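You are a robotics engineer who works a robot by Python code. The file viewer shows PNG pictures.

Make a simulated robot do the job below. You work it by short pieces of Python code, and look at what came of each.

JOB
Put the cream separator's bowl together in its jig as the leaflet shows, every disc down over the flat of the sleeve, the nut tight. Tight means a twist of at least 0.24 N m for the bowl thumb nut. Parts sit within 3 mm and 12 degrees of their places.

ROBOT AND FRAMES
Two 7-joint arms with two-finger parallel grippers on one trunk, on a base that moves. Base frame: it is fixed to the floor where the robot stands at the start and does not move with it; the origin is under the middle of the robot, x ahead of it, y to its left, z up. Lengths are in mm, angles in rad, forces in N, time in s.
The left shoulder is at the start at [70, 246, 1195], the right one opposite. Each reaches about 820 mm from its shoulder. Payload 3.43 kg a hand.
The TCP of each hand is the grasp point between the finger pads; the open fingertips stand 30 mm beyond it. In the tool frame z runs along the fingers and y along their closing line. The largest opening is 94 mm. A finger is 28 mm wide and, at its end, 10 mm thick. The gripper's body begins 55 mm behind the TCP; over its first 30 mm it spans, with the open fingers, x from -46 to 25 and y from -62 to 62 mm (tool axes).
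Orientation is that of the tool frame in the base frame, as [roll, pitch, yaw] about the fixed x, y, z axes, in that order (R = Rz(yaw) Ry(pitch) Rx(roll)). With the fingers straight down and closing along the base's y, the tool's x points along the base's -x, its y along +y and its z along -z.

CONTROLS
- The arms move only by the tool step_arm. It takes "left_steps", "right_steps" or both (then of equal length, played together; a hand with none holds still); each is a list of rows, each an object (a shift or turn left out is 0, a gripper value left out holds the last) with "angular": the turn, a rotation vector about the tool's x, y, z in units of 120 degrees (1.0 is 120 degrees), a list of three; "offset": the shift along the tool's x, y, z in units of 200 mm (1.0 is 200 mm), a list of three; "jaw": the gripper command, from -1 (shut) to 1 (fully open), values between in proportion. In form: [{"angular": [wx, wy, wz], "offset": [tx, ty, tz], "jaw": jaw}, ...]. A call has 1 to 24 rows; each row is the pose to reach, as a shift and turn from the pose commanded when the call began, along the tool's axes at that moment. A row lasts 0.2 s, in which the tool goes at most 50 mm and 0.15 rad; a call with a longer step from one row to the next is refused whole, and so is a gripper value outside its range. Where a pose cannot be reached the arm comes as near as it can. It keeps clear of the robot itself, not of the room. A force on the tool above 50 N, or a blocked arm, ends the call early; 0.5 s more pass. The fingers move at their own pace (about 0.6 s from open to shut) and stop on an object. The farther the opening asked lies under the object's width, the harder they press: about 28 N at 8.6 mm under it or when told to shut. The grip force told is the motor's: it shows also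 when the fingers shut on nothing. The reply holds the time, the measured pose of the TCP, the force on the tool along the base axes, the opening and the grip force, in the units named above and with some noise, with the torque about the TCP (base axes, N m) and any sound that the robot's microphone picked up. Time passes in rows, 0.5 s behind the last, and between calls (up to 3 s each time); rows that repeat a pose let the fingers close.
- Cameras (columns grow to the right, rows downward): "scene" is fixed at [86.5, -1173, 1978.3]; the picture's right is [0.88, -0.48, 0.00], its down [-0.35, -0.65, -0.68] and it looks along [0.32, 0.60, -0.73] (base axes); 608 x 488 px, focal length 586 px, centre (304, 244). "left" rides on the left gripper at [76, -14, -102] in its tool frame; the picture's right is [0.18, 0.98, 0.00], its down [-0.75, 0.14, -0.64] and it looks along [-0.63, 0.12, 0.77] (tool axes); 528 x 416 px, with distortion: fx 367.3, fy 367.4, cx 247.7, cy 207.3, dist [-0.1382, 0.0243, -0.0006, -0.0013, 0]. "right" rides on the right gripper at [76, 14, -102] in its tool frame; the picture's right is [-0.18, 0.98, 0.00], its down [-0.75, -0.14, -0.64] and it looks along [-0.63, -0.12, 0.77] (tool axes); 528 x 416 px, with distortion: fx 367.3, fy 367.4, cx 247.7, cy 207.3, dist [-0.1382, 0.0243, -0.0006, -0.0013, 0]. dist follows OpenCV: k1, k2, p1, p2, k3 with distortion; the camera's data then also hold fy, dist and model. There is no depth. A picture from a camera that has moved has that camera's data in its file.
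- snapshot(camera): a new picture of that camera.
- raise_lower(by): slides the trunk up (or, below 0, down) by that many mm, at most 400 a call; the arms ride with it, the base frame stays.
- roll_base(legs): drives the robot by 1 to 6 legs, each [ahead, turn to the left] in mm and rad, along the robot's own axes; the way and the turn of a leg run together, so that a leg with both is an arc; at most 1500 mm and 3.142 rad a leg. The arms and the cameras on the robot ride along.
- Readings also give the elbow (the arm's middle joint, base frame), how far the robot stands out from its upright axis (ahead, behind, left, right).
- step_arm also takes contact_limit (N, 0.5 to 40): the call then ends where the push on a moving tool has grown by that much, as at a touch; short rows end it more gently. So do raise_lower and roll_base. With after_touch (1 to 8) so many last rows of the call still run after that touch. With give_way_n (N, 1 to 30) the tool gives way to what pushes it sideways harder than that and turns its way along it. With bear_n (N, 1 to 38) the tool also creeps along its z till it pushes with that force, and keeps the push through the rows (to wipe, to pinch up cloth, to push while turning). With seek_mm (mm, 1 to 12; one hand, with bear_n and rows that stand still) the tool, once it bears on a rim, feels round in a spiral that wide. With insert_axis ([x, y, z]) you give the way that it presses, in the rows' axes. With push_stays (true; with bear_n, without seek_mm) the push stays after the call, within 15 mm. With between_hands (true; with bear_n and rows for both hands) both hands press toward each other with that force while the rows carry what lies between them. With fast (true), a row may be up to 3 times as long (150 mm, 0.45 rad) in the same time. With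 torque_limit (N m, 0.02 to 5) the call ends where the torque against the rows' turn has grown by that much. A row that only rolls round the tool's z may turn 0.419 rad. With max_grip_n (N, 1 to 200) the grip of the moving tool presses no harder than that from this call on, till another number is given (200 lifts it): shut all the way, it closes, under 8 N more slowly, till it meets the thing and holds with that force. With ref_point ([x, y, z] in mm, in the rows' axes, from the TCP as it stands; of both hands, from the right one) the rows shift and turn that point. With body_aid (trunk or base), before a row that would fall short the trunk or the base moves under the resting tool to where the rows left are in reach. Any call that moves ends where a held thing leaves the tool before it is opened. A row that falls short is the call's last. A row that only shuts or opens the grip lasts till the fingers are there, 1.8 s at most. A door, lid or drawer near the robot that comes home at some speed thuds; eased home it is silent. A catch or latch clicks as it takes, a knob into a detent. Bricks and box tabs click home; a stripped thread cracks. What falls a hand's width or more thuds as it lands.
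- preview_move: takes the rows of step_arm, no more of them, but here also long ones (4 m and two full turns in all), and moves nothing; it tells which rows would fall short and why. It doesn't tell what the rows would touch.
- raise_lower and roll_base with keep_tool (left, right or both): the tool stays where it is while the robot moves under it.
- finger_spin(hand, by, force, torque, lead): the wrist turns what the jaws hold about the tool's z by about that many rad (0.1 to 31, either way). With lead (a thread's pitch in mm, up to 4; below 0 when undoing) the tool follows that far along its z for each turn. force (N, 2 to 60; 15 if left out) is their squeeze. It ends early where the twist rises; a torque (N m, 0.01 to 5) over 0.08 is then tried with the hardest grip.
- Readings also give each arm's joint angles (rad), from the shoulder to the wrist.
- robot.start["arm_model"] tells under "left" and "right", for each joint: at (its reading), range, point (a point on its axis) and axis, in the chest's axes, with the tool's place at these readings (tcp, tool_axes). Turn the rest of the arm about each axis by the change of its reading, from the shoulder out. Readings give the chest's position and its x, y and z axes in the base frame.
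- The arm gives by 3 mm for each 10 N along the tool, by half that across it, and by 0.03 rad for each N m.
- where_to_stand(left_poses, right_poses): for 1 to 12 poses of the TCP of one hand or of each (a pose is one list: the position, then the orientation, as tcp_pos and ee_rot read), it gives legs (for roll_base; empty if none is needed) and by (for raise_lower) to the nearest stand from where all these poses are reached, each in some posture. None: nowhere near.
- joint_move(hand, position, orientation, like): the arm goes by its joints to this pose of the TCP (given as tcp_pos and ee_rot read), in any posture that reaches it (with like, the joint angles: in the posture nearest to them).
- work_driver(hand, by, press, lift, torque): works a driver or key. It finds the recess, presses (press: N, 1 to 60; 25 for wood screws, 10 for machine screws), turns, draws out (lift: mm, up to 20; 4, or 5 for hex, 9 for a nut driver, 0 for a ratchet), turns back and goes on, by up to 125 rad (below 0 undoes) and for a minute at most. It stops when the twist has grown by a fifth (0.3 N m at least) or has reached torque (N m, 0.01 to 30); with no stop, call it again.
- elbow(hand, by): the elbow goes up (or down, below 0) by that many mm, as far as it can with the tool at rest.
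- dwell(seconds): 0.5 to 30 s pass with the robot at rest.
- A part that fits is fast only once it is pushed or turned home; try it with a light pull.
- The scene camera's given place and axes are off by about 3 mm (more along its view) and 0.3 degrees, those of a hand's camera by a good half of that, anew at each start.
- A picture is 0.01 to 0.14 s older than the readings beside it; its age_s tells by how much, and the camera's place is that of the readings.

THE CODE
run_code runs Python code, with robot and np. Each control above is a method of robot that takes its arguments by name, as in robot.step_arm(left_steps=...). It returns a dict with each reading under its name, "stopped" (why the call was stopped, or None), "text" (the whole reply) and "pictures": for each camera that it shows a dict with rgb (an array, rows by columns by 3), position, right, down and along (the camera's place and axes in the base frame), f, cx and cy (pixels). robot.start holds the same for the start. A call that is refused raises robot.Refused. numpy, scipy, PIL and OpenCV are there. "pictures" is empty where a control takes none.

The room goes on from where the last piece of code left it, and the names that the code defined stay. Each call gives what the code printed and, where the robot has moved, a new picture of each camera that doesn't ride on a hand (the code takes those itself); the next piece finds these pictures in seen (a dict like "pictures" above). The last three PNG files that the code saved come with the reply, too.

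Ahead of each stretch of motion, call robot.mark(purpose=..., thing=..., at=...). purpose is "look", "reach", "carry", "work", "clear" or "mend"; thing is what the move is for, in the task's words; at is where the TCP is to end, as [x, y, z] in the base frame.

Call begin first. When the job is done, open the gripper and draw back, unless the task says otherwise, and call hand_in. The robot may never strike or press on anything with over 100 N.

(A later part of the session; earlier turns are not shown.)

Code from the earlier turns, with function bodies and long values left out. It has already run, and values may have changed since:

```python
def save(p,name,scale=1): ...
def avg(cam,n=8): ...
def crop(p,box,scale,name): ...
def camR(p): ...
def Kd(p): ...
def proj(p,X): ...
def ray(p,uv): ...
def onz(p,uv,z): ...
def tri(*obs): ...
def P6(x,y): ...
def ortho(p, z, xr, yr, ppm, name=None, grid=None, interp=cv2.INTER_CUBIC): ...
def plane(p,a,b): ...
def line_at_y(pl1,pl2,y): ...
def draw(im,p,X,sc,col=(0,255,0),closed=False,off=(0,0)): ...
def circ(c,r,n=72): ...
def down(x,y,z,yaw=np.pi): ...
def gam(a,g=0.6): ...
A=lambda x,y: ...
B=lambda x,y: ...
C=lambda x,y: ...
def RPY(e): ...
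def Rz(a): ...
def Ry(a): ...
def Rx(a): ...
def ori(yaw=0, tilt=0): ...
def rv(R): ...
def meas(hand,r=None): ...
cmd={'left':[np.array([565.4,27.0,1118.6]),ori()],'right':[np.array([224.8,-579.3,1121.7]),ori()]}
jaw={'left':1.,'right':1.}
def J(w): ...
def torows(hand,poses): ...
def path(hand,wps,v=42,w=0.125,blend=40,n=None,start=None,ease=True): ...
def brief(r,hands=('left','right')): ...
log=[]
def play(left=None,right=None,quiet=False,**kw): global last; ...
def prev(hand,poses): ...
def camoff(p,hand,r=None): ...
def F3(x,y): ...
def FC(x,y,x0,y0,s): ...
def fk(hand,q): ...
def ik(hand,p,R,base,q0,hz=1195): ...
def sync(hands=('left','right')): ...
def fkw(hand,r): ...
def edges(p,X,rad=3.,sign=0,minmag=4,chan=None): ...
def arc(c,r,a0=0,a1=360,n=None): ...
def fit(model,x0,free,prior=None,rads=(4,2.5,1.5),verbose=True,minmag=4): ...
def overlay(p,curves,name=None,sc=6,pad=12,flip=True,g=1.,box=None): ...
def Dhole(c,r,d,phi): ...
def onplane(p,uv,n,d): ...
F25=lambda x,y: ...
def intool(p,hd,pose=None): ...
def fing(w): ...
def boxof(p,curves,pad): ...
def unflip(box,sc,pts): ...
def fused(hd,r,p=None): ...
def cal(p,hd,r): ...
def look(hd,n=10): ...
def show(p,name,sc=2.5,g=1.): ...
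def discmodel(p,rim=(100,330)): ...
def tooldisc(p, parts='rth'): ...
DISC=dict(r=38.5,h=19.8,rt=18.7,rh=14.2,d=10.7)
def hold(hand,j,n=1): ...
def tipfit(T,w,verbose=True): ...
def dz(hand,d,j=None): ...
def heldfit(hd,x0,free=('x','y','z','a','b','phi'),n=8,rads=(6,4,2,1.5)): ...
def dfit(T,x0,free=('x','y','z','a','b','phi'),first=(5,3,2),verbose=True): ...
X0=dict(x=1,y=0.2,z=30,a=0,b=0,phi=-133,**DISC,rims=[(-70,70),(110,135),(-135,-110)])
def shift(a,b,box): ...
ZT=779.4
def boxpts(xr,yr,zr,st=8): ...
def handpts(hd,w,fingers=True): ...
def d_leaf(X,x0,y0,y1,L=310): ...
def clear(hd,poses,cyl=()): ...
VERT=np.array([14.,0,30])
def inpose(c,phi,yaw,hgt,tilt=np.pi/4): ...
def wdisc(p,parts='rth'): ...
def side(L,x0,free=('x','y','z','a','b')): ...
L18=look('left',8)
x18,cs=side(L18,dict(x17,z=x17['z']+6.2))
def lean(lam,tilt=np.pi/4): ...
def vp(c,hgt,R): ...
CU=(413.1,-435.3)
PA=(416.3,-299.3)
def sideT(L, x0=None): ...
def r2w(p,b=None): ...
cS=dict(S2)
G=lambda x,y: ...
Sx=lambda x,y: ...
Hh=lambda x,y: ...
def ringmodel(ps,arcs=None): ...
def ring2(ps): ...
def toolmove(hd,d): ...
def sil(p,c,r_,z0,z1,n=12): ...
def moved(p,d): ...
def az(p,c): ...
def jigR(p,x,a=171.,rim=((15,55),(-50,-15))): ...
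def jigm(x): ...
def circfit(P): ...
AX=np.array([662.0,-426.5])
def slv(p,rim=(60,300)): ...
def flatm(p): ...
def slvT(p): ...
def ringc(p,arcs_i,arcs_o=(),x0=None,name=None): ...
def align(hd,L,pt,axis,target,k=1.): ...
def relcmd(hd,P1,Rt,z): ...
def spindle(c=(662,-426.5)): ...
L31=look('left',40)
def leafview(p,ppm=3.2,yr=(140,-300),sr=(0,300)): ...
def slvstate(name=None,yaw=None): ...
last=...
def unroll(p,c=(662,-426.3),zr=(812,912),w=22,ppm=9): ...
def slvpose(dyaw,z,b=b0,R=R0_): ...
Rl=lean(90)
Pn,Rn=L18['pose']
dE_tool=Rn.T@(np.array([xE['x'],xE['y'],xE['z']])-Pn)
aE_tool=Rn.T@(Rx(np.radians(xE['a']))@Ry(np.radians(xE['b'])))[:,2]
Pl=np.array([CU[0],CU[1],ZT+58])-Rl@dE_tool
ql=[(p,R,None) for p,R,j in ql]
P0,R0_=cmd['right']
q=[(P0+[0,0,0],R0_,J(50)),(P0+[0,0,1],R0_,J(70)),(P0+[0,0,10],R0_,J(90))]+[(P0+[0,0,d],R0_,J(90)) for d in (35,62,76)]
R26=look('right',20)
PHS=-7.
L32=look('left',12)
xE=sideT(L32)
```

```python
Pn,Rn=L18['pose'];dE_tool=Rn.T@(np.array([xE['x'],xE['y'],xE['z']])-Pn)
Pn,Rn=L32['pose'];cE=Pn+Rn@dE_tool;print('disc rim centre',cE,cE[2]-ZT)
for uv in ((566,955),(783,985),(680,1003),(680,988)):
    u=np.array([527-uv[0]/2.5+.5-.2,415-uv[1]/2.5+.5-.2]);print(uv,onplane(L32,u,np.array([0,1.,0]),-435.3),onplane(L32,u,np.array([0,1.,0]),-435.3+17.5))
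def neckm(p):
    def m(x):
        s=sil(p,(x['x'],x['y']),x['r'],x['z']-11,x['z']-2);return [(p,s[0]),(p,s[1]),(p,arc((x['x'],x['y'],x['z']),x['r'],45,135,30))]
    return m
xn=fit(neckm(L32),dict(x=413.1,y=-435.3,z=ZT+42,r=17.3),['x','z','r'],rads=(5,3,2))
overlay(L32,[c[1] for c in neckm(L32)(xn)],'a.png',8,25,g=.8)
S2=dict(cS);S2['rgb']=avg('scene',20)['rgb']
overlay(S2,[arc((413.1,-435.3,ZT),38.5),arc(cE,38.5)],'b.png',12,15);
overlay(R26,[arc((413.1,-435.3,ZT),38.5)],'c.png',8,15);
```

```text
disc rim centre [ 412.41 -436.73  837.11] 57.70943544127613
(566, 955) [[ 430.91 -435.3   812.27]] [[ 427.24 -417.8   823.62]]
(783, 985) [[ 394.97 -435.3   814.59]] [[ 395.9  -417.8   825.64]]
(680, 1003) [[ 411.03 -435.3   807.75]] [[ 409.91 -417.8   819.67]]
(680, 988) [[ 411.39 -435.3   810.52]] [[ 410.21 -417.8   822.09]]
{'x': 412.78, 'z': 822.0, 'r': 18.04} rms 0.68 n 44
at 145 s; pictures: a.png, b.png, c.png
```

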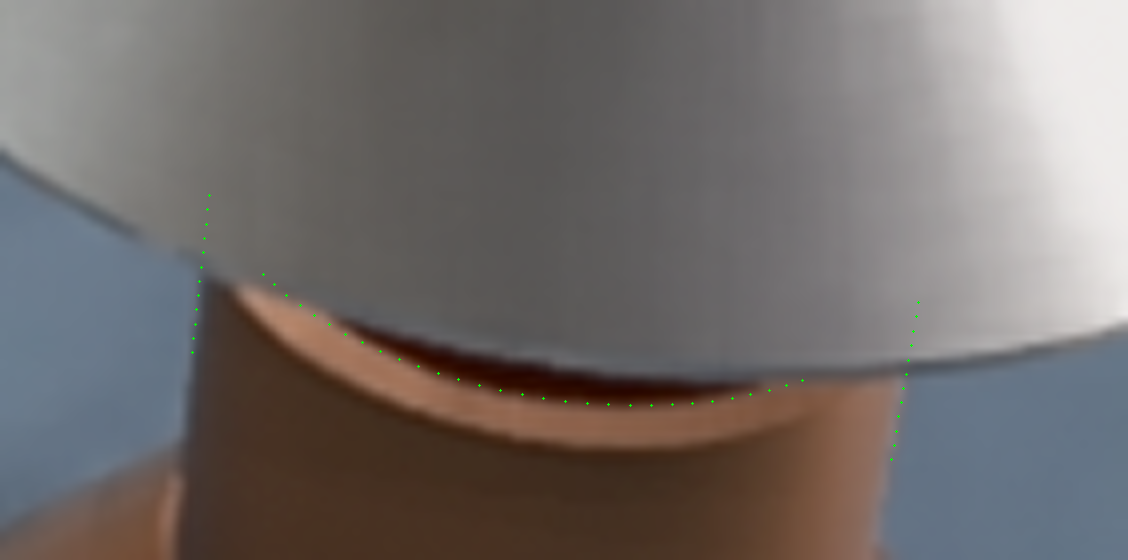

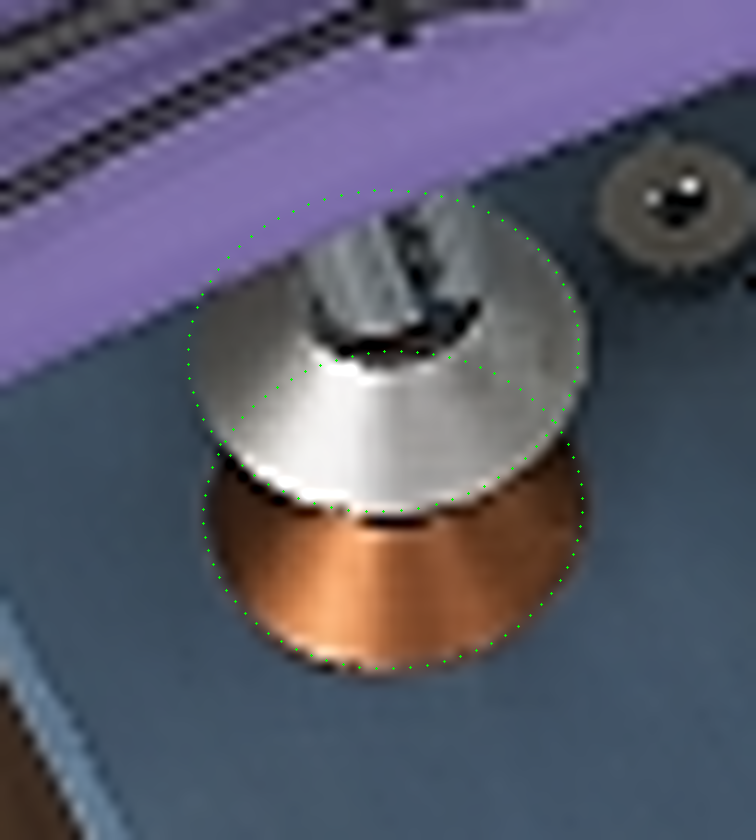

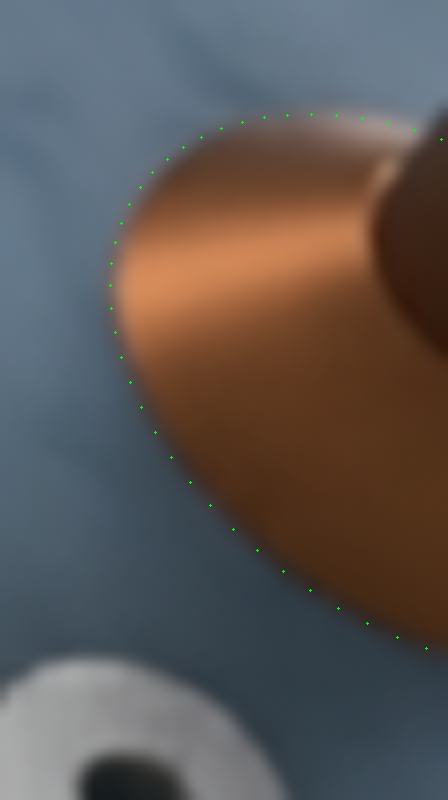

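```python
ZN=819.8
P0,R0_=cmd['left'];d=np.array([412.9-cE[0],-435.3-cE[1],ZN-15.8+.6-cE[2]]);print(d)
q=[(p,R,None) for p,R,j in path('left',[(P0+d*[1,1,.4],R0_,None),(P0+d,R0_,None)],v=14,blend=5)]
q+=[(P0+d,R0_,None),(P0+d,R0_,-1)]
r=play(left=q)
L33=look('left',12);show(L33,'a.png',2,.8)
xE2=sideT(L33)
```

```text
[  0.49   1.43 -32.51]
left tcp [ 414.6 -424.   877. ] cmd [ 415.35 -422.64  850.11] yaw -1.573 z [  -2. -706. -708.] F [-0.4, -0.6, -0.7] T [0.01, 0.01, 0.06] w 6.1 g 0.1
t 145.4 stopped: None ["left hand out of reach, approached as far as the arm can: row 2 (row 2: the arm would meet the robot's body; short by 10.0 mm and 0.0 rad)", "left joints allow a turn about the tool's z of: [0.0, -6.283]"]
left fused-cmd [-0.55 -1.7  26.16] [ 2.66  0.83 -0.68]
{'x': 941.96, 'y': 191.96, 'z': 786.35, 'a': -1.15, 'b': -0.31} rms 0.57 n 91
vertex-centre [1.18 1.41] depth 5.17
at 145 s; pictures: scene, a.png
```

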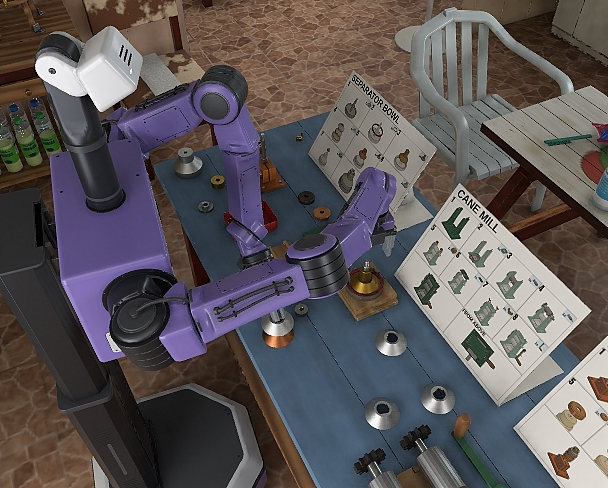

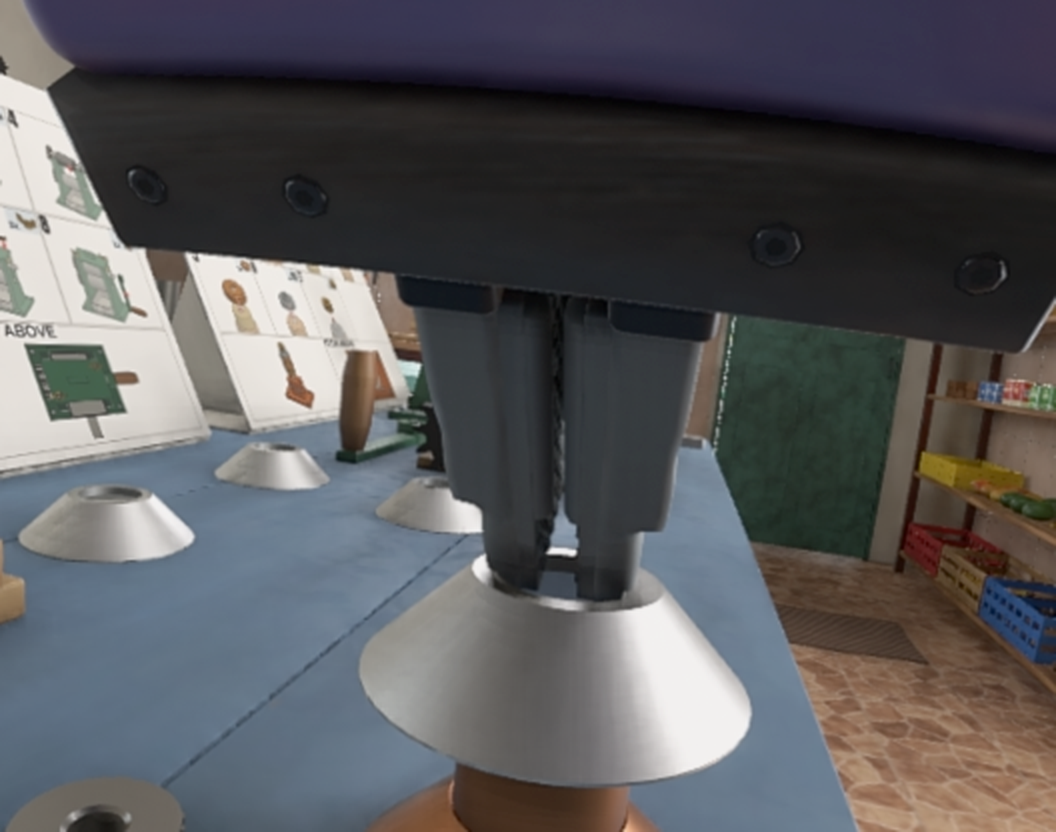

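```python
print(last['text'])
print([ (j['range']) for j in robot.start['arm_model']['left']['joints']] if 'joints' in robot.start['arm_model']['left'] else robot.start['arm_model']['left'].keys())
sync(['left']);jaw['left']=J(11)
def Eon(lam,z=ZN-15.8+.6,c=(412.9,-435.3)):
    R=lean(lam);return (np.array([c[0],c[1],z])-R@dE_tool,R,None)
for lam in (90,80,70,60,45,100,110):
    q=path('left',[Eon(lam,z=820),Eon(lam)],v=14,w=.1,blend=5);q=[(p,R,None) for p,R,j in q]
    print(lam,end=': ');prev('left',q)
```

```text
time_s: 145.4
left_tcp_pos: [414.6, -424.0, 877.0]
left_ee_rot: [-3.141, 0.784, 1.569]
left_force: [-0.4, -0.6, -0.7]
left_ft_torque: [0.01, 0.01, 0.06]
left_width: 6.1
left_grasp_force: 0.1
left_joint angles: [2.241, -0.33, 0.38, 2.189, 2.482, -0.806, -3.011]
left_elbow: [409.3, -242.5, 1345.0]
left hand out of reach, approached as far as the arm can: row 2 (row 2: the arm would meet the robot's body; short by 10.0 mm and 0.0 rad)
right_tcp_pos: [659.9, -424.9, 949.3]
right_ee_rot: [-3.136, 0.006, 1.399]
right_force: [0.3, -0.4, 0.3]
right_ft_torque: [-0.03, 0.01, 0.01]
right_width: 89.4
right_grasp_force: 0.1
right_joint angles: [1.747, 0.054, 1.082, 1.07, -0.735, -1.496, 2.929]
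right_elbow: [409.7, -626.0, 1234.1]
left joints allow a turn about the tool's z of: [0.0, -6.283]
trunk travel left (down, up): [-776.0, 64.0]
robot x, y, heading: [88.5, -337.3, -0.157]
stands out: [638.0, 272.0, 315.0, 314.0]
chest position: [91.2, -336.4, 1197.2]
chest axes: [[0.9881, -0.1538, -0.0003], [0.1538, 0.9881, 0.0], [0.0003, 0.0, 1.0]]
dict_keys(['at', 'range', 'point', 'axis', 'slides', 'tcp', 'tool_axes'])
90: left hand would fall short: row 1, 2, 3, 4 (row 1: the arm would meet the robot's body; short by 4.0 mm and 0.0 rad; another posture of the arm reaches the last pose; with body_aid the robot looks for a place from which the rows are in reach)
80: every row is in reach
70: every row is in reach
60: every row is in reach
45: every row is in reach
100: left hand would fall short: row 2, 3, 4, 5 (row 2: the arm would meet the robot's body; short by 7.0 mm and 0.122 rad; another posture of the arm reaches the last pose; with body_aid the robot looks for a place from which the rows are in reach)
110: left hand would fall short: row 2, 3, 4, 5, 6, 7 (row 2: the arm would meet the robot's body; short by 4.0 mm and 0.122 rad; another posture of the arm reaches the last pose; with body_aid the robot looks for a place from which the rows are in reach)
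at 145 s; pictures: scene
```

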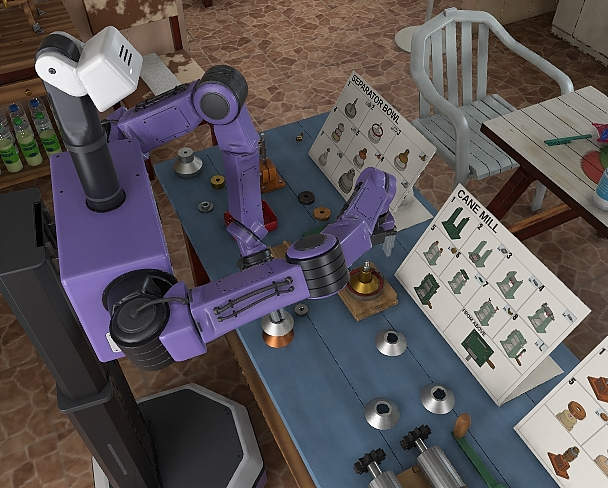

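```python
def play(left=None,right=None,quiet=False,**kw):
    global last
    N=max(len(left or []),len(right or []))
    seq={hd:(q+[q[-1]]*(N-len(q))) for hd,q in (('left',left),('right',right)) if q}
    for i in range(0,N,24):
        a={hd+'_steps':torows(hd,q[i:i+24]) for hd,q in seq.items()}
        last=r=robot.step_arm(**a,**kw); log.append(r)
        for hd,q in seq.items():
            e=q[i:i+24][-1]; cmd[hd]=[e[0].copy(),e[1].copy()]
            js=[x[2] for x in q[i:i+24] if x[2] is not None]
            if js: jaw[hd]=js[-1]
        if r['stopped'] or 'out of reach' in r['text']:
            for hd in seq: cmd[hd]=list(fused(hd,r))
            print('!!! ended early');break
    if not quiet: brief(r,list(seq))
    return r
NJ=lambda q:[(p,R,None) for p,R,j in q]
cmd['left']=list(L33['pose'])
q=NJ(path('left',[Eon(76,z=822),Eon(75)],v=12,w=.1,blend=5))
e=q[-1];q+=[e,(e[0],e[1],-1)]
prev('left',q)
r=play(left=q)
L34=look('left',12);show(L34,'a.png',2,.8);print(r['left_joint angles'])
```

```text
every row is in reach
left tcp [ 417.6 -424.5  850.2] cmd [ 417.65 -424.59  850.45] yaw -1.838 z [-186. -682. -707.] F [0.0, -0.1, 0.3] T [-0.01, -0.01, -0.01] w 0.0 g 15.7
t 147.4 stopped: None ["left joints allow a turn about the tool's z of: [0.0, -6.283]"]
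left fused-cmd [-0.17 -0.39 -0.54] [-0.69 -1.3  -5.07]
[2.108, -0.29, 0.311, 2.021, 2.021, -0.754, -2.902]
at 147 s; pictures: scene, a.png
```

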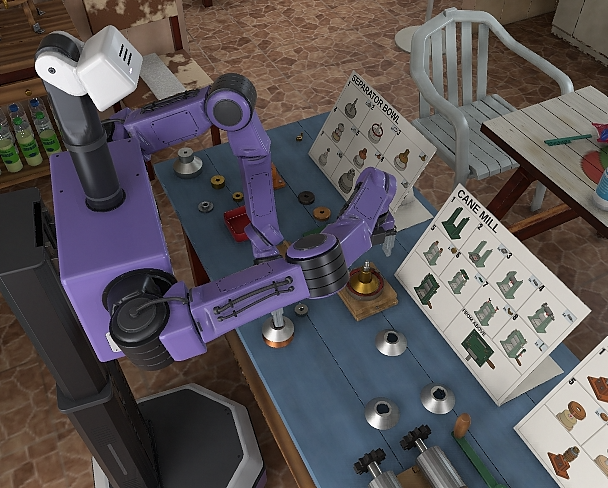

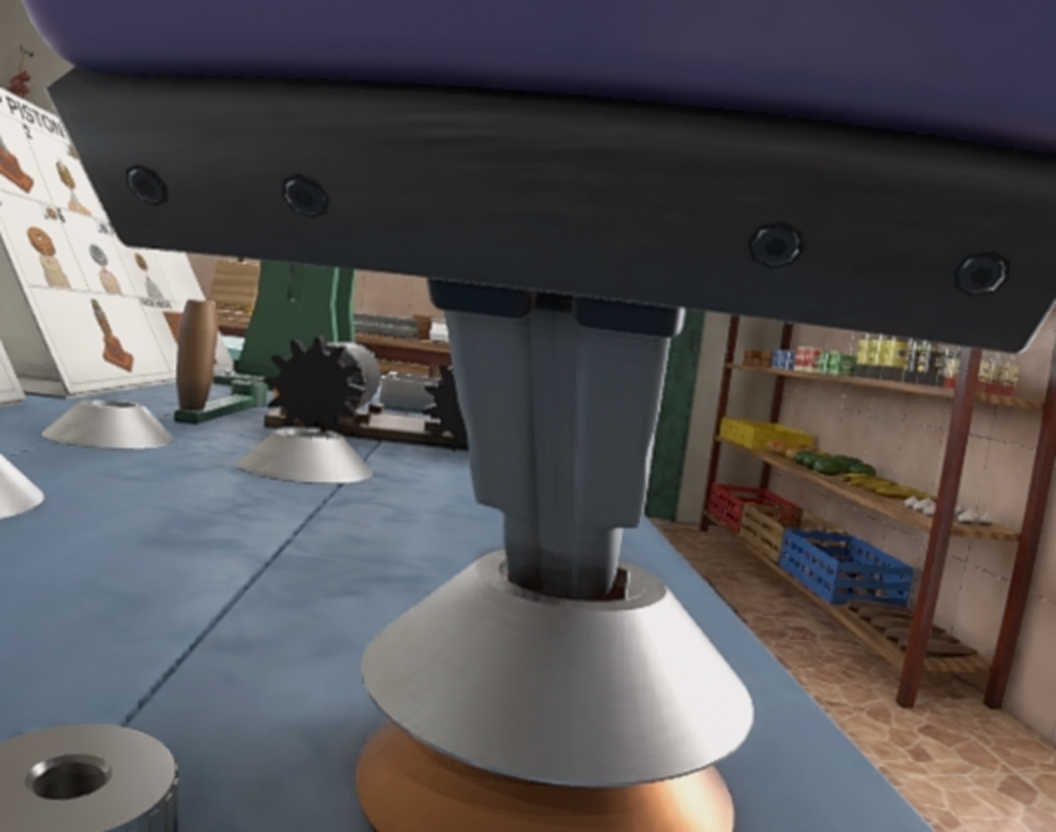

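```python
from scipy.spatial import cKDTree
def pad(q,N): return q+[q[-1]]*(N-len(q))
def gap(ql,qr):
    N=max(len(ql),len(qr));out=[]
    for a,b in zip(pad(ql,N),pad(qr,N)):
        A=handpts('left',10)@a[1].T+a[0];B=handpts('right',92)@b[1].T+b[0];out.append(cKDTree(A).query(B)[0].min())
    return np.round(out)
def prev2(ql,qr):
    N=max(len(ql),len(qr));ql,qr=pad(ql,N),pad(qr,N);ix=np.unique(np.linspace(0,N-1,min(N,24)).astype(int))
    print(robot.preview_move(left_steps=torows('left',[ql[i] for i in ix]),right_steps=torows('right',[qr[i] for i in ix]))['text'])
print(PA)
ST=np.array([412.9,-435.3]);A_=np.array([416.3,-299.3])
P0,R0_=cmd['left'];RA=lean(78)
ql=path('left',[(P0+[0,0,22],R0_,-1),(vp(A_+[0,-45],55,RA),RA,-1),(vp(A_,33,RA),RA,-1)],v=36,blend=25)
Rg=ori(np.radians(-60))
qr=path('right',[(np.r_[ST+[45,0],925],Rg,J(92)),(np.r_[ST,868],Rg,J(92))],v=34,blend=45)
qr=hold('right',J(90),1)+qr
print(len(ql),len(qr),gap(ql,qr))
prev2(ql+[(vp(A_,14,RA),RA,-1)]*1,qr+[(np.r_[ST,826],Rg,J(92))])
```

```text
(416.3, -299.3)
7 11 [111. 101.  85.  93.  97.  99.  97.  90.  79.  67.  62.]
every row is in reach
at 147 s; pictures: scene
```

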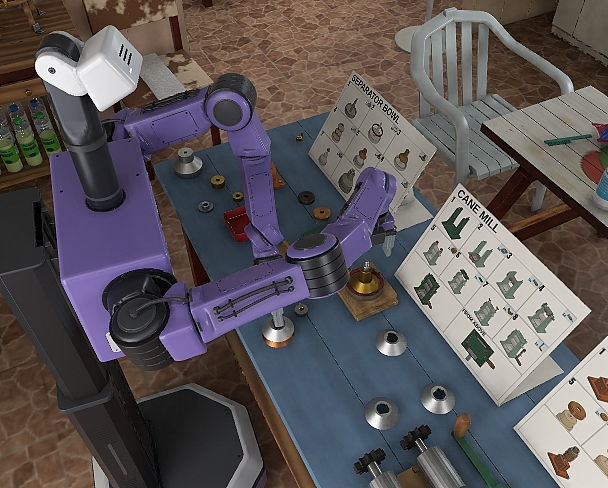

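```python
robot.mark(purpose='reach',thing='steel disc',at=[413,-435,826])
r=play(left=ql,right=qr)
R27=look('right',12);show(R27,'a.png',2.5,.8)
L35=look('left',12);show(L35,'b.png',2,.8)
```

```text
left tcp [ 416.5 -287.7  841.8] cmd [ 418.65 -288.23  843.51] yaw -1.787 z [-151. -690. -707.] F [-0.4, -0.7, 0.4] T [-0.01, -0.02, 0.01] w 0.0 g 15.8
right tcp [ 411.  -435.5  867.3] cmd [ 412.9 -435.3  868. ] yaw -1.046 z [    5.    -3. -1000.] F [0.1, 1.3, 0.1] T [0.0, -0.01, 0.02] w 89.4 g 0.1
t 150.1 stopped: None ["left joints allow a turn about the tool's z of: [0.0, -6.109]", "right joints allow a turn about the tool's z of: [0.698, -5.934]"]
right fused-cmd [-1.8  -0.38 -0.4 ] [-2.21 -5.06  1.97]
left fused-cmd [-2.23  0.3  -1.26] [-0.47 -1.76 -5.27]
at 150 s; pictures: scene, a.png, b.png
```

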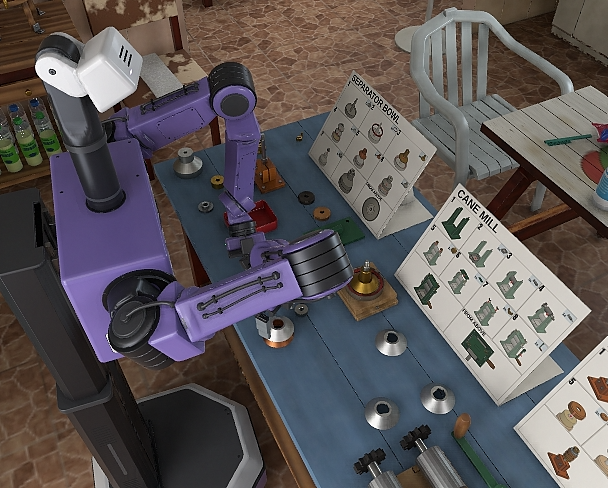

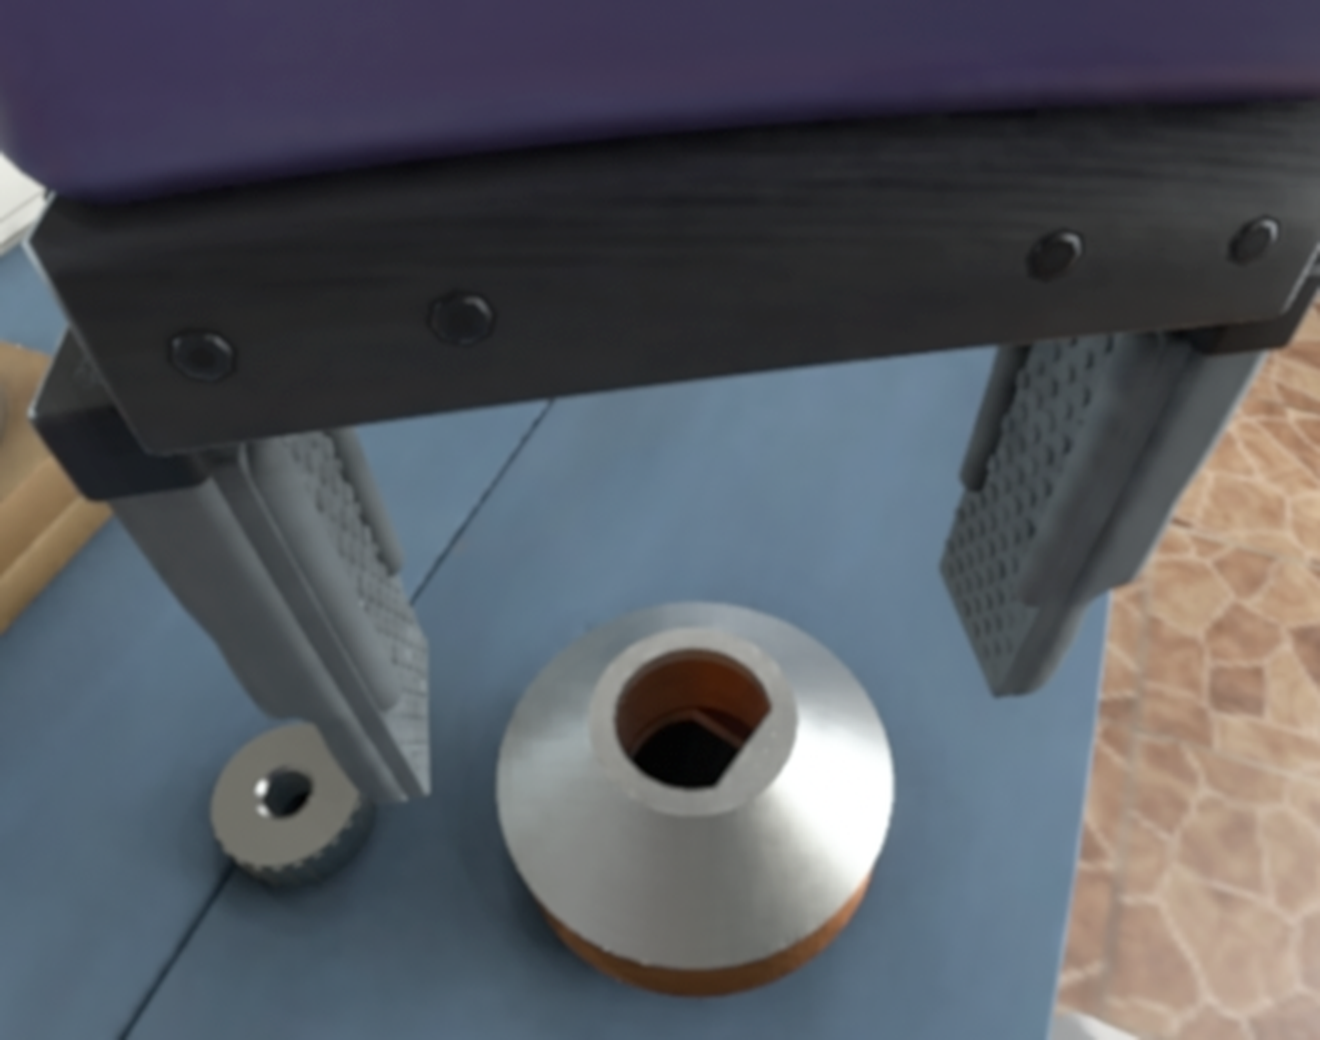

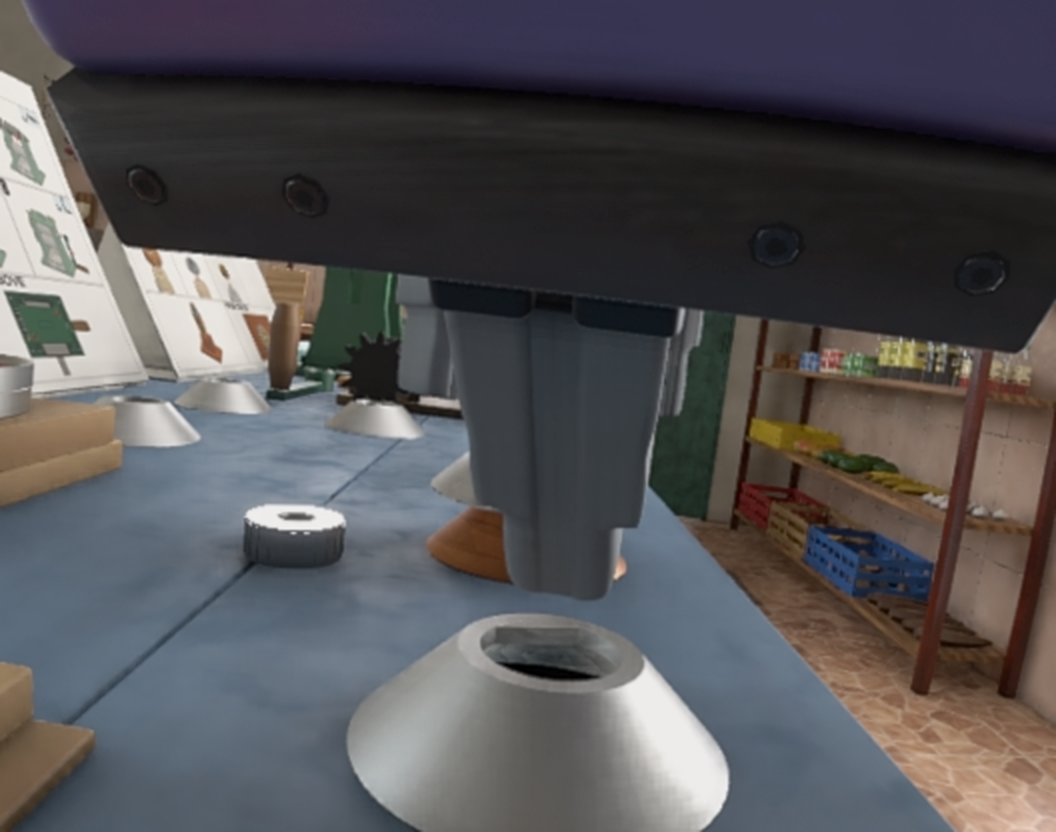

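```python
def standfit(L,phi,name=None,z=804,c=ST):
    Pn,Rn=L['pose'];yw=np.degrees(np.arctan2(-Rn[0,1],Rn[1,1]))
    x0=dict(DISC,x=c[0],y=c[1],z=z,a=0,b=0,phi=phi,rims=[(yw+70,yw+290)])
    x=fit(wdisc(L,'r'),x0,['x','y'],rads=(6,4,2),verbose=False)
    x=fit(wdisc(L,'rt'),x,['x','y','z','a','b'],rads=(3,2),verbose=False)
    x=fit(wdisc(L),x,['x','y','z','a','b','phi'],rads=(2,1.5,1.5))
    if name: overlay(L,[c_[1] for c_ in wdisc(L)(x)],name,5,12,g=.8)
    return x
sE=standfit(R27,165,'a.png')
def tabfit(L,c,phi,name=None,span=60):
    Pn,Rn=L['pose'];d=L['position'][:2]-c;lam=np.degrees(np.arctan2(d[1],d[0]))
    x0=dict(DISC,x=c[0],y=c[1],z=ZT,a=0,b=0,phi=phi,rims=[(lam-100,lam-span),(lam+span,lam+100)],tops=[(lam-90,lam+90),(lam+120,lam+240)])
    x=fit(wdisc(L,'rt'),x0,['x','y'],rads=(6,4,2),verbose=False)
    x=fit(wdisc(L,'rt'),x,['x','y','z'],rads=(3,2,1.5))
    if name: overlay(L,[c_[1] for c_ in wdisc(L)(x)],name,5,12,g=.8)
    Pn,Rn=L['pose'];print('vertex',Pn+Rn@VERT)
    return x
sA=tabfit(L35,A_,-79,'b.png',span=45)
```

```text
{'x': 413.32, 'y': -434.89, 'z': 803.22, 'a': 0.35, 'b': 0.12, 'phi': 164.74} rms 0.29 n 196
{'x': 413.76, 'y': -299.81, 'z': 780.28} rms 0.25 n 92
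vertex [ 414.07 -299.    811.14]
at 150 s; pictures: a.png, b.png
```

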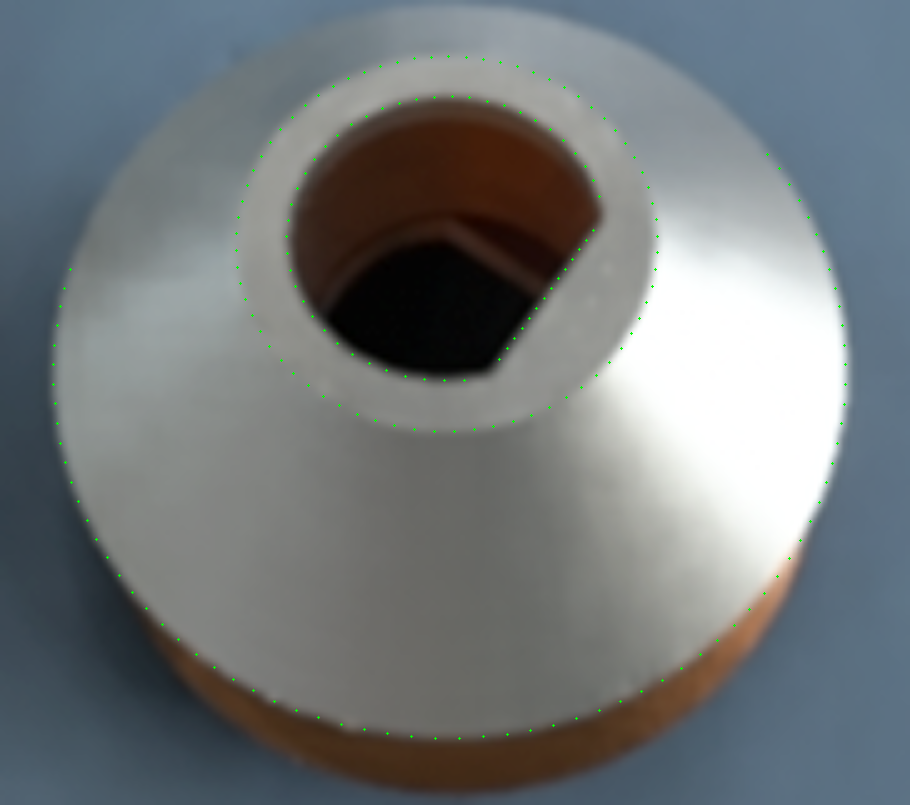

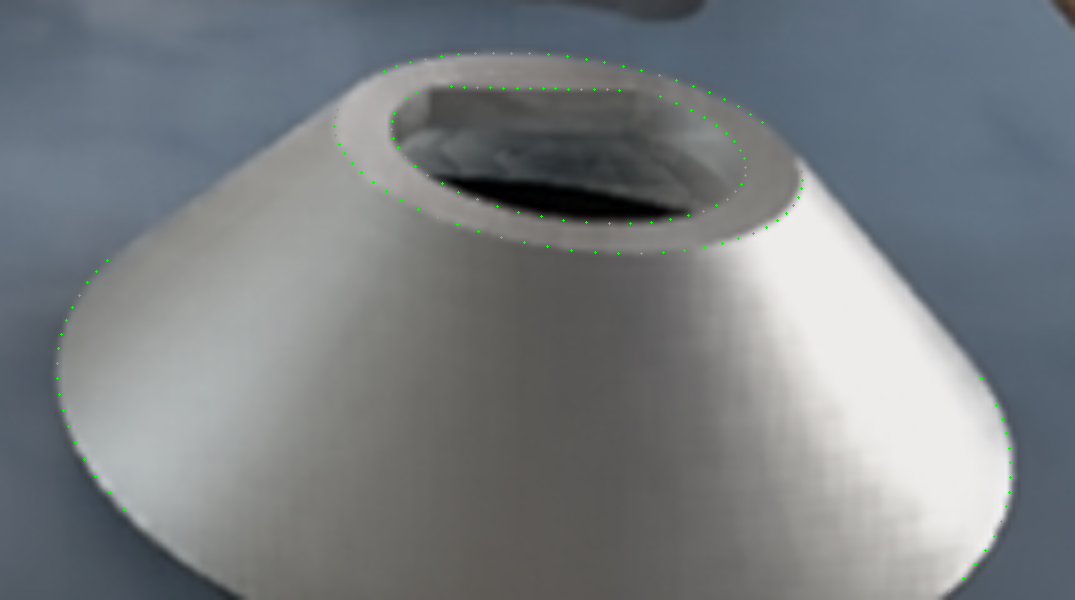

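```python
def rimtarget(L,s,hd='right',up=8):
    Pn,Rn=L['pose'];return cmd[hd][0]+np.array([s['x'],s['y'],s['z']-up+30])-Pn
def diptarget(L,s,hd,off=(0,0),depth=5):
    Pn,Rn=L['pose'];return cmd[hd][0]+np.array([s['x']+off[0],s['y']+off[1],s['z']+19.8-depth])-(Pn+Rn@VERT)
Pg=rimtarget(R27,sE);Pd=diptarget(L35,sA,'left');print(Pg,Pd)
qr=path('right',[(np.r_[Pg[:2],850],Rg,J(92)),(Pg,Rg,J(88))],v=16,blend=8)
ql=path('left',[(Pd,RA,-1)],n=len(qr))
qr+=[(Pg,Rg,J(80)),(Pg,Rg,J(72)),(Pg,Rg,J(62))];ql+=[(Pd,RA,-1),(Pd,RA,J(13.5)),(Pd,RA,J(13.5))]
print(gap(ql,qr))
r=play(left=ql,right=qr)
R28=look('right',12);show(R28,'a.png',2.5,.8)
L36=look('left',12);show(L36,'b.png',2,.8)
```

```text
[ 415.12 -434.5   825.62] [ 418.34 -289.04  827.45]
[59. 54. 50. 47. 46. 46. 46. 46.]
left tcp [ 419.  -289.7  826.9] cmd [ 418.34 -289.04  827.45] yaw -1.783 z [-146. -693. -706.] F [0.0, 0.0, 3.0] T [-0.05, 0.04, 0.03] w 9.7 g 0.0
right tcp [ 413.5 -433.9  824.8] cmd [ 415.12 -434.5   825.62] yaw -1.046 z [    3.    -4. -1000.] F [-0.6, -0.2, 0.4] T [-0.01, 0.02, 0.02] w 74.6 g 27.3
t 152.6 stopped: None ["left joints allow a turn about the tool's z of: [0.0, -6.109]", "right joints allow a turn about the tool's z of: [0.524, -5.934]"]
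right fused-cmd [-1.43  0.14 -0.39] [-3.94 -1.92  2.38]
left fused-cmd [ 0.31 -0.49 -0.69] [-2.4  -3.98 -3.82]
at 153 s; pictures: scene, a.png, b.png
```

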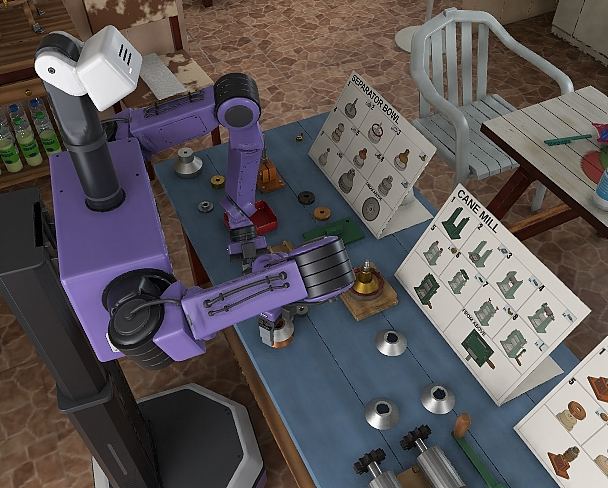

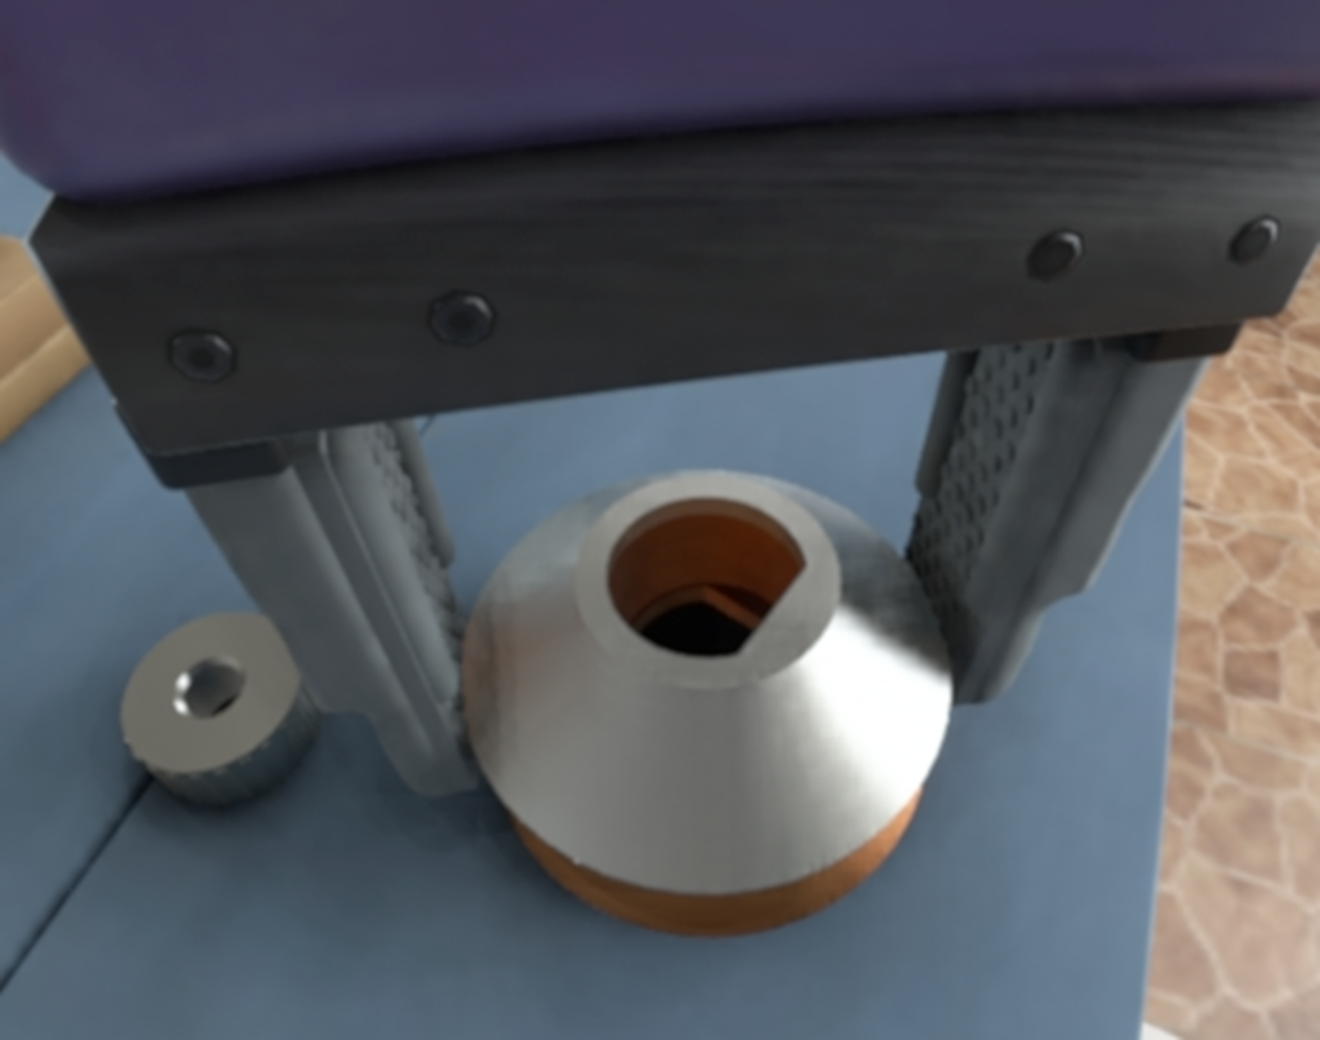

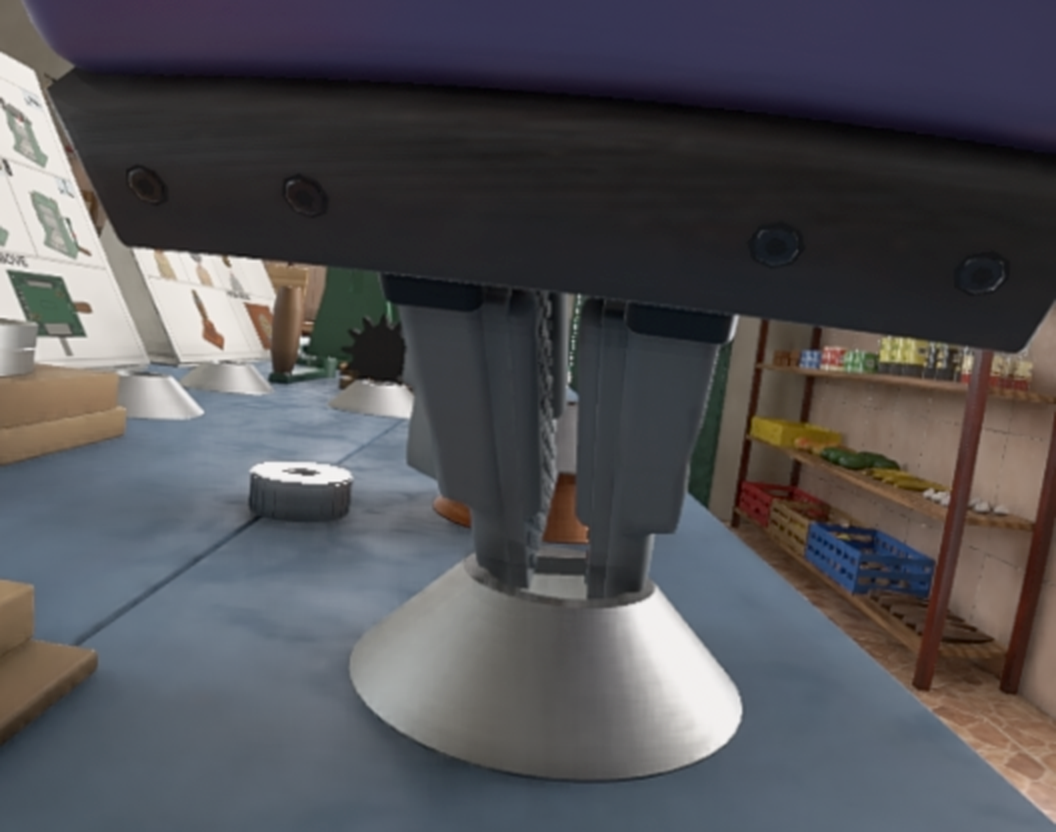

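```python
def handfit(L,phi,name=None,x0=None,hd='right',occl=False):
    T=intool(L,hd);x=dict(x0 or dict(X0,x=0,y=0,z=22,phi=phi));x['rims']=[(-75,75)]
    if x0 is None: x=dfit(T,x,verbose=False)
    x=fit(tooldisc(T),x,['x','y','z','a','b','phi'],rads=(2,1.5,1.5))
    if name: overlay(T,[c[1] for c in tooldisc(T)(x)],name,4.5,12,g=.8)
    return x
def inworld(x,pose):
    Pn,Rn=pose;Rd=Rn@Rx(np.radians(x['a']))@Ry(np.radians(x['b']));c=Pn+Rn@np.array([x['x'],x['y'],x['z']]);f=Rd@np.array([np.cos(np.radians(x['phi'])),np.sin(np.radians(x['phi'])),0])
    return c,-Rd[:,2],np.degrees(np.arctan2(f[1],f[0]))
def phitool(pose,phi):
    f=pose[1].T@np.array([np.cos(np.radians(phi)),np.sin(np.radians(phi)),0]);return np.degrees(np.arctan2(f[1],f[0]))
hE=handfit(R28,phitool(R28['pose'],164.7),'a.png');print(inworld(hE,R28['pose']))
def sidefit(L,c,z,name=None):
    d=L['position'][:2]-c;lam=np.degrees(np.arctan2(d[1],d[0]))
    x0=dict(DISC,x=c[0],y=c[1],z=z,a=0,b=0,phi=0,rims=[(lam-90,lam+90)],tops=[(lam-80,lam+80)])
    x=fit(wdisc(L,'r'),x0,['x','y','z'],rads=(5,3,2),prior=dict(x=(c[0],2),y=(c[1],2)),verbose=False)
    x=fit(wdisc(L,'rt'),x,['x','y','z','a','b'],rads=(3,2,1.5),prior=dict(a=(0,1),b=(0,1)))
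    if name: overlay(L,[c_[1] for c_ in wdisc(L,'rt')(x)],name,5,12,g=.8)
    Pn,Rn=L['pose'];v=Pn+Rn@VERT;print('vertex-centre',v[:2]-[x['x'],x['y']],'depth %.2f'%(x['z']+x['h']-v[2]))
    return Rn.T@(np.array([x['x'],x['y'],x['z']])-Pn)
dA_tool=sidefit(L36,np.array([sA['x'],sA['y']]),780,'b.png');print(dA_tool)
def overjig(x,z,phi,c=(662.0,-426.3)):
    """hand pose that puts the held disc upright with its rim at z over c, flat toward phi"""
    Rd=Rx(np.radians(x['a']))@Ry(np.radians(x['b']))@Rz(np.radians(x['phi']))
    R=Rz(np.radians(phi))@np.diag([1,-1,-1.])@Rd.T
    return np.array([c[0],c[1],z])-R@np.array([x['x'],x['y'],x['z']]),R
def yawof(R): return np.degrees(np.arctan2(-R[0,1],R[1,1]))
def carry(x,dyaw,phi,z=861,c=(662.0,-426.3),zt=916,w=.14):
    P0,R0_=cmd['right'];Pe,Re=overjig(x,z,phi,c);Pt=overjig(x,zt,phi,c)[0]
    d=(yawof(Re)-yawof(R0_)-dyaw+180)%360-180+dyaw
    Rm=lambda f:Rz(np.radians(d*f))@R0_
    wp=[(P0+[0,0,26],Rm(.04),None),(P0*.75+Pt*.25+[0,0,42],Rm(.3),None),(np.r_[(P0*.35+Pt*.65)[:2],Pt[2]+6],Rm(.62),None),(Pt+[0,0,4],Rm(.92),None),(np.r_[Pe[:2],Pt[2]-18],Re,None),(Pe,Re,None)]
    return NJ(path('right',wp,v=32,w=w,blend=14))
qr=carry(hE,188,PHS);print(len(qr),yawof(qr[-1][1]))
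def discclear(q,x):
    o=[]
    for p,R,j in q:
        c,a,f=inworld(x,(p,R));o.append((np.linalg.norm(c[:2]-AX),c[2],np.linalg.norm(c[:2]-ST)))
    print(np.round(o).T)
discclear(qr,hE);clear('right',qr)
def onstand(lam,d_tool,z=ZN-15.8+.3,c=None):
    c=ST if c is None else c;R=lean(lam);return (np.array([c[0],c[1],z])-R@d_tool,R,None)
P0,R0_=cmd['left']
ql=NJ(path('left',[(P0+[0,0,45],R0_,None),(onstand(74,dA_tool,838)[0]+[0,25,4],lean(74),None),onstand(74,dA_tool,826)],v=22,blend=20))
ql=NJ(hold('left',None,10))+ql
print(len(ql),gap(ql,qr));prev2(ql+[onstand(74,dA_tool)],qr)
```

```text
{'x': 0.62, 'y': 0.27, 'z': 21.38, 'a': -0.95, 'b': 0.62, 'phi': -44.75} rms 0.28 n 160
(array([ 413.64, -433.77,  803.85]), array([-0.01, -0.01,  1.  ]), np.float64(164.88788570863545))
{'x': 416.57, 'y': -300.75, 'z': 780.81, 'a': 0.08, 'b': 0.13} rms 0.15 n 91
vertex-centre [-0.19  0.09] depth 4.95
[24.49  0.14 40.52]
27 128.24187297564185
[[247. 242. 233. 224. 214. 204. 195. 184. 172. 159. 147. 134. 121. 108.  96.  83.  71.  59.  47.  36.  24.  12.   3.   0.   0.   0.   0.]
 [818. 833. 840. 847. 854. 861. 868. 874. 881. 887. 893. 899. 906. 912. 918. 921. 922. 921. 921. 921. 921. 920. 917. 908. 895. 872. 861.]
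 [  3.   7.  16.  26.  35.  45.  55.  65.  77.  90. 103. 115. 128. 141. 154. 166. 178. 190. 202. 214. 226. 238. 246. 249. 249. 249. 249.]]
min clear: leaflet1, leaflet2, table, body-table, cyl [169.4  86.8  29.6 114.6]
20 [ 55.  69.  69.  69.  70.  73.  76.  81.  83.  88.  90.  91.  84.  71.  61.  57.  57.  61.  68.  77.  89. 102. 112. 118. 119. 118. 118.]
right hand would fall short: row 22, 23, 24 (row 22: the arm would meet the robot's body; short by 3.0 mm and 1.798 rad; another posture of the arm reaches the last pose; with body_aid the robot looks for a place from which the rows are in reach)
at 153 s; pictures: scene, a.png, b.png
```

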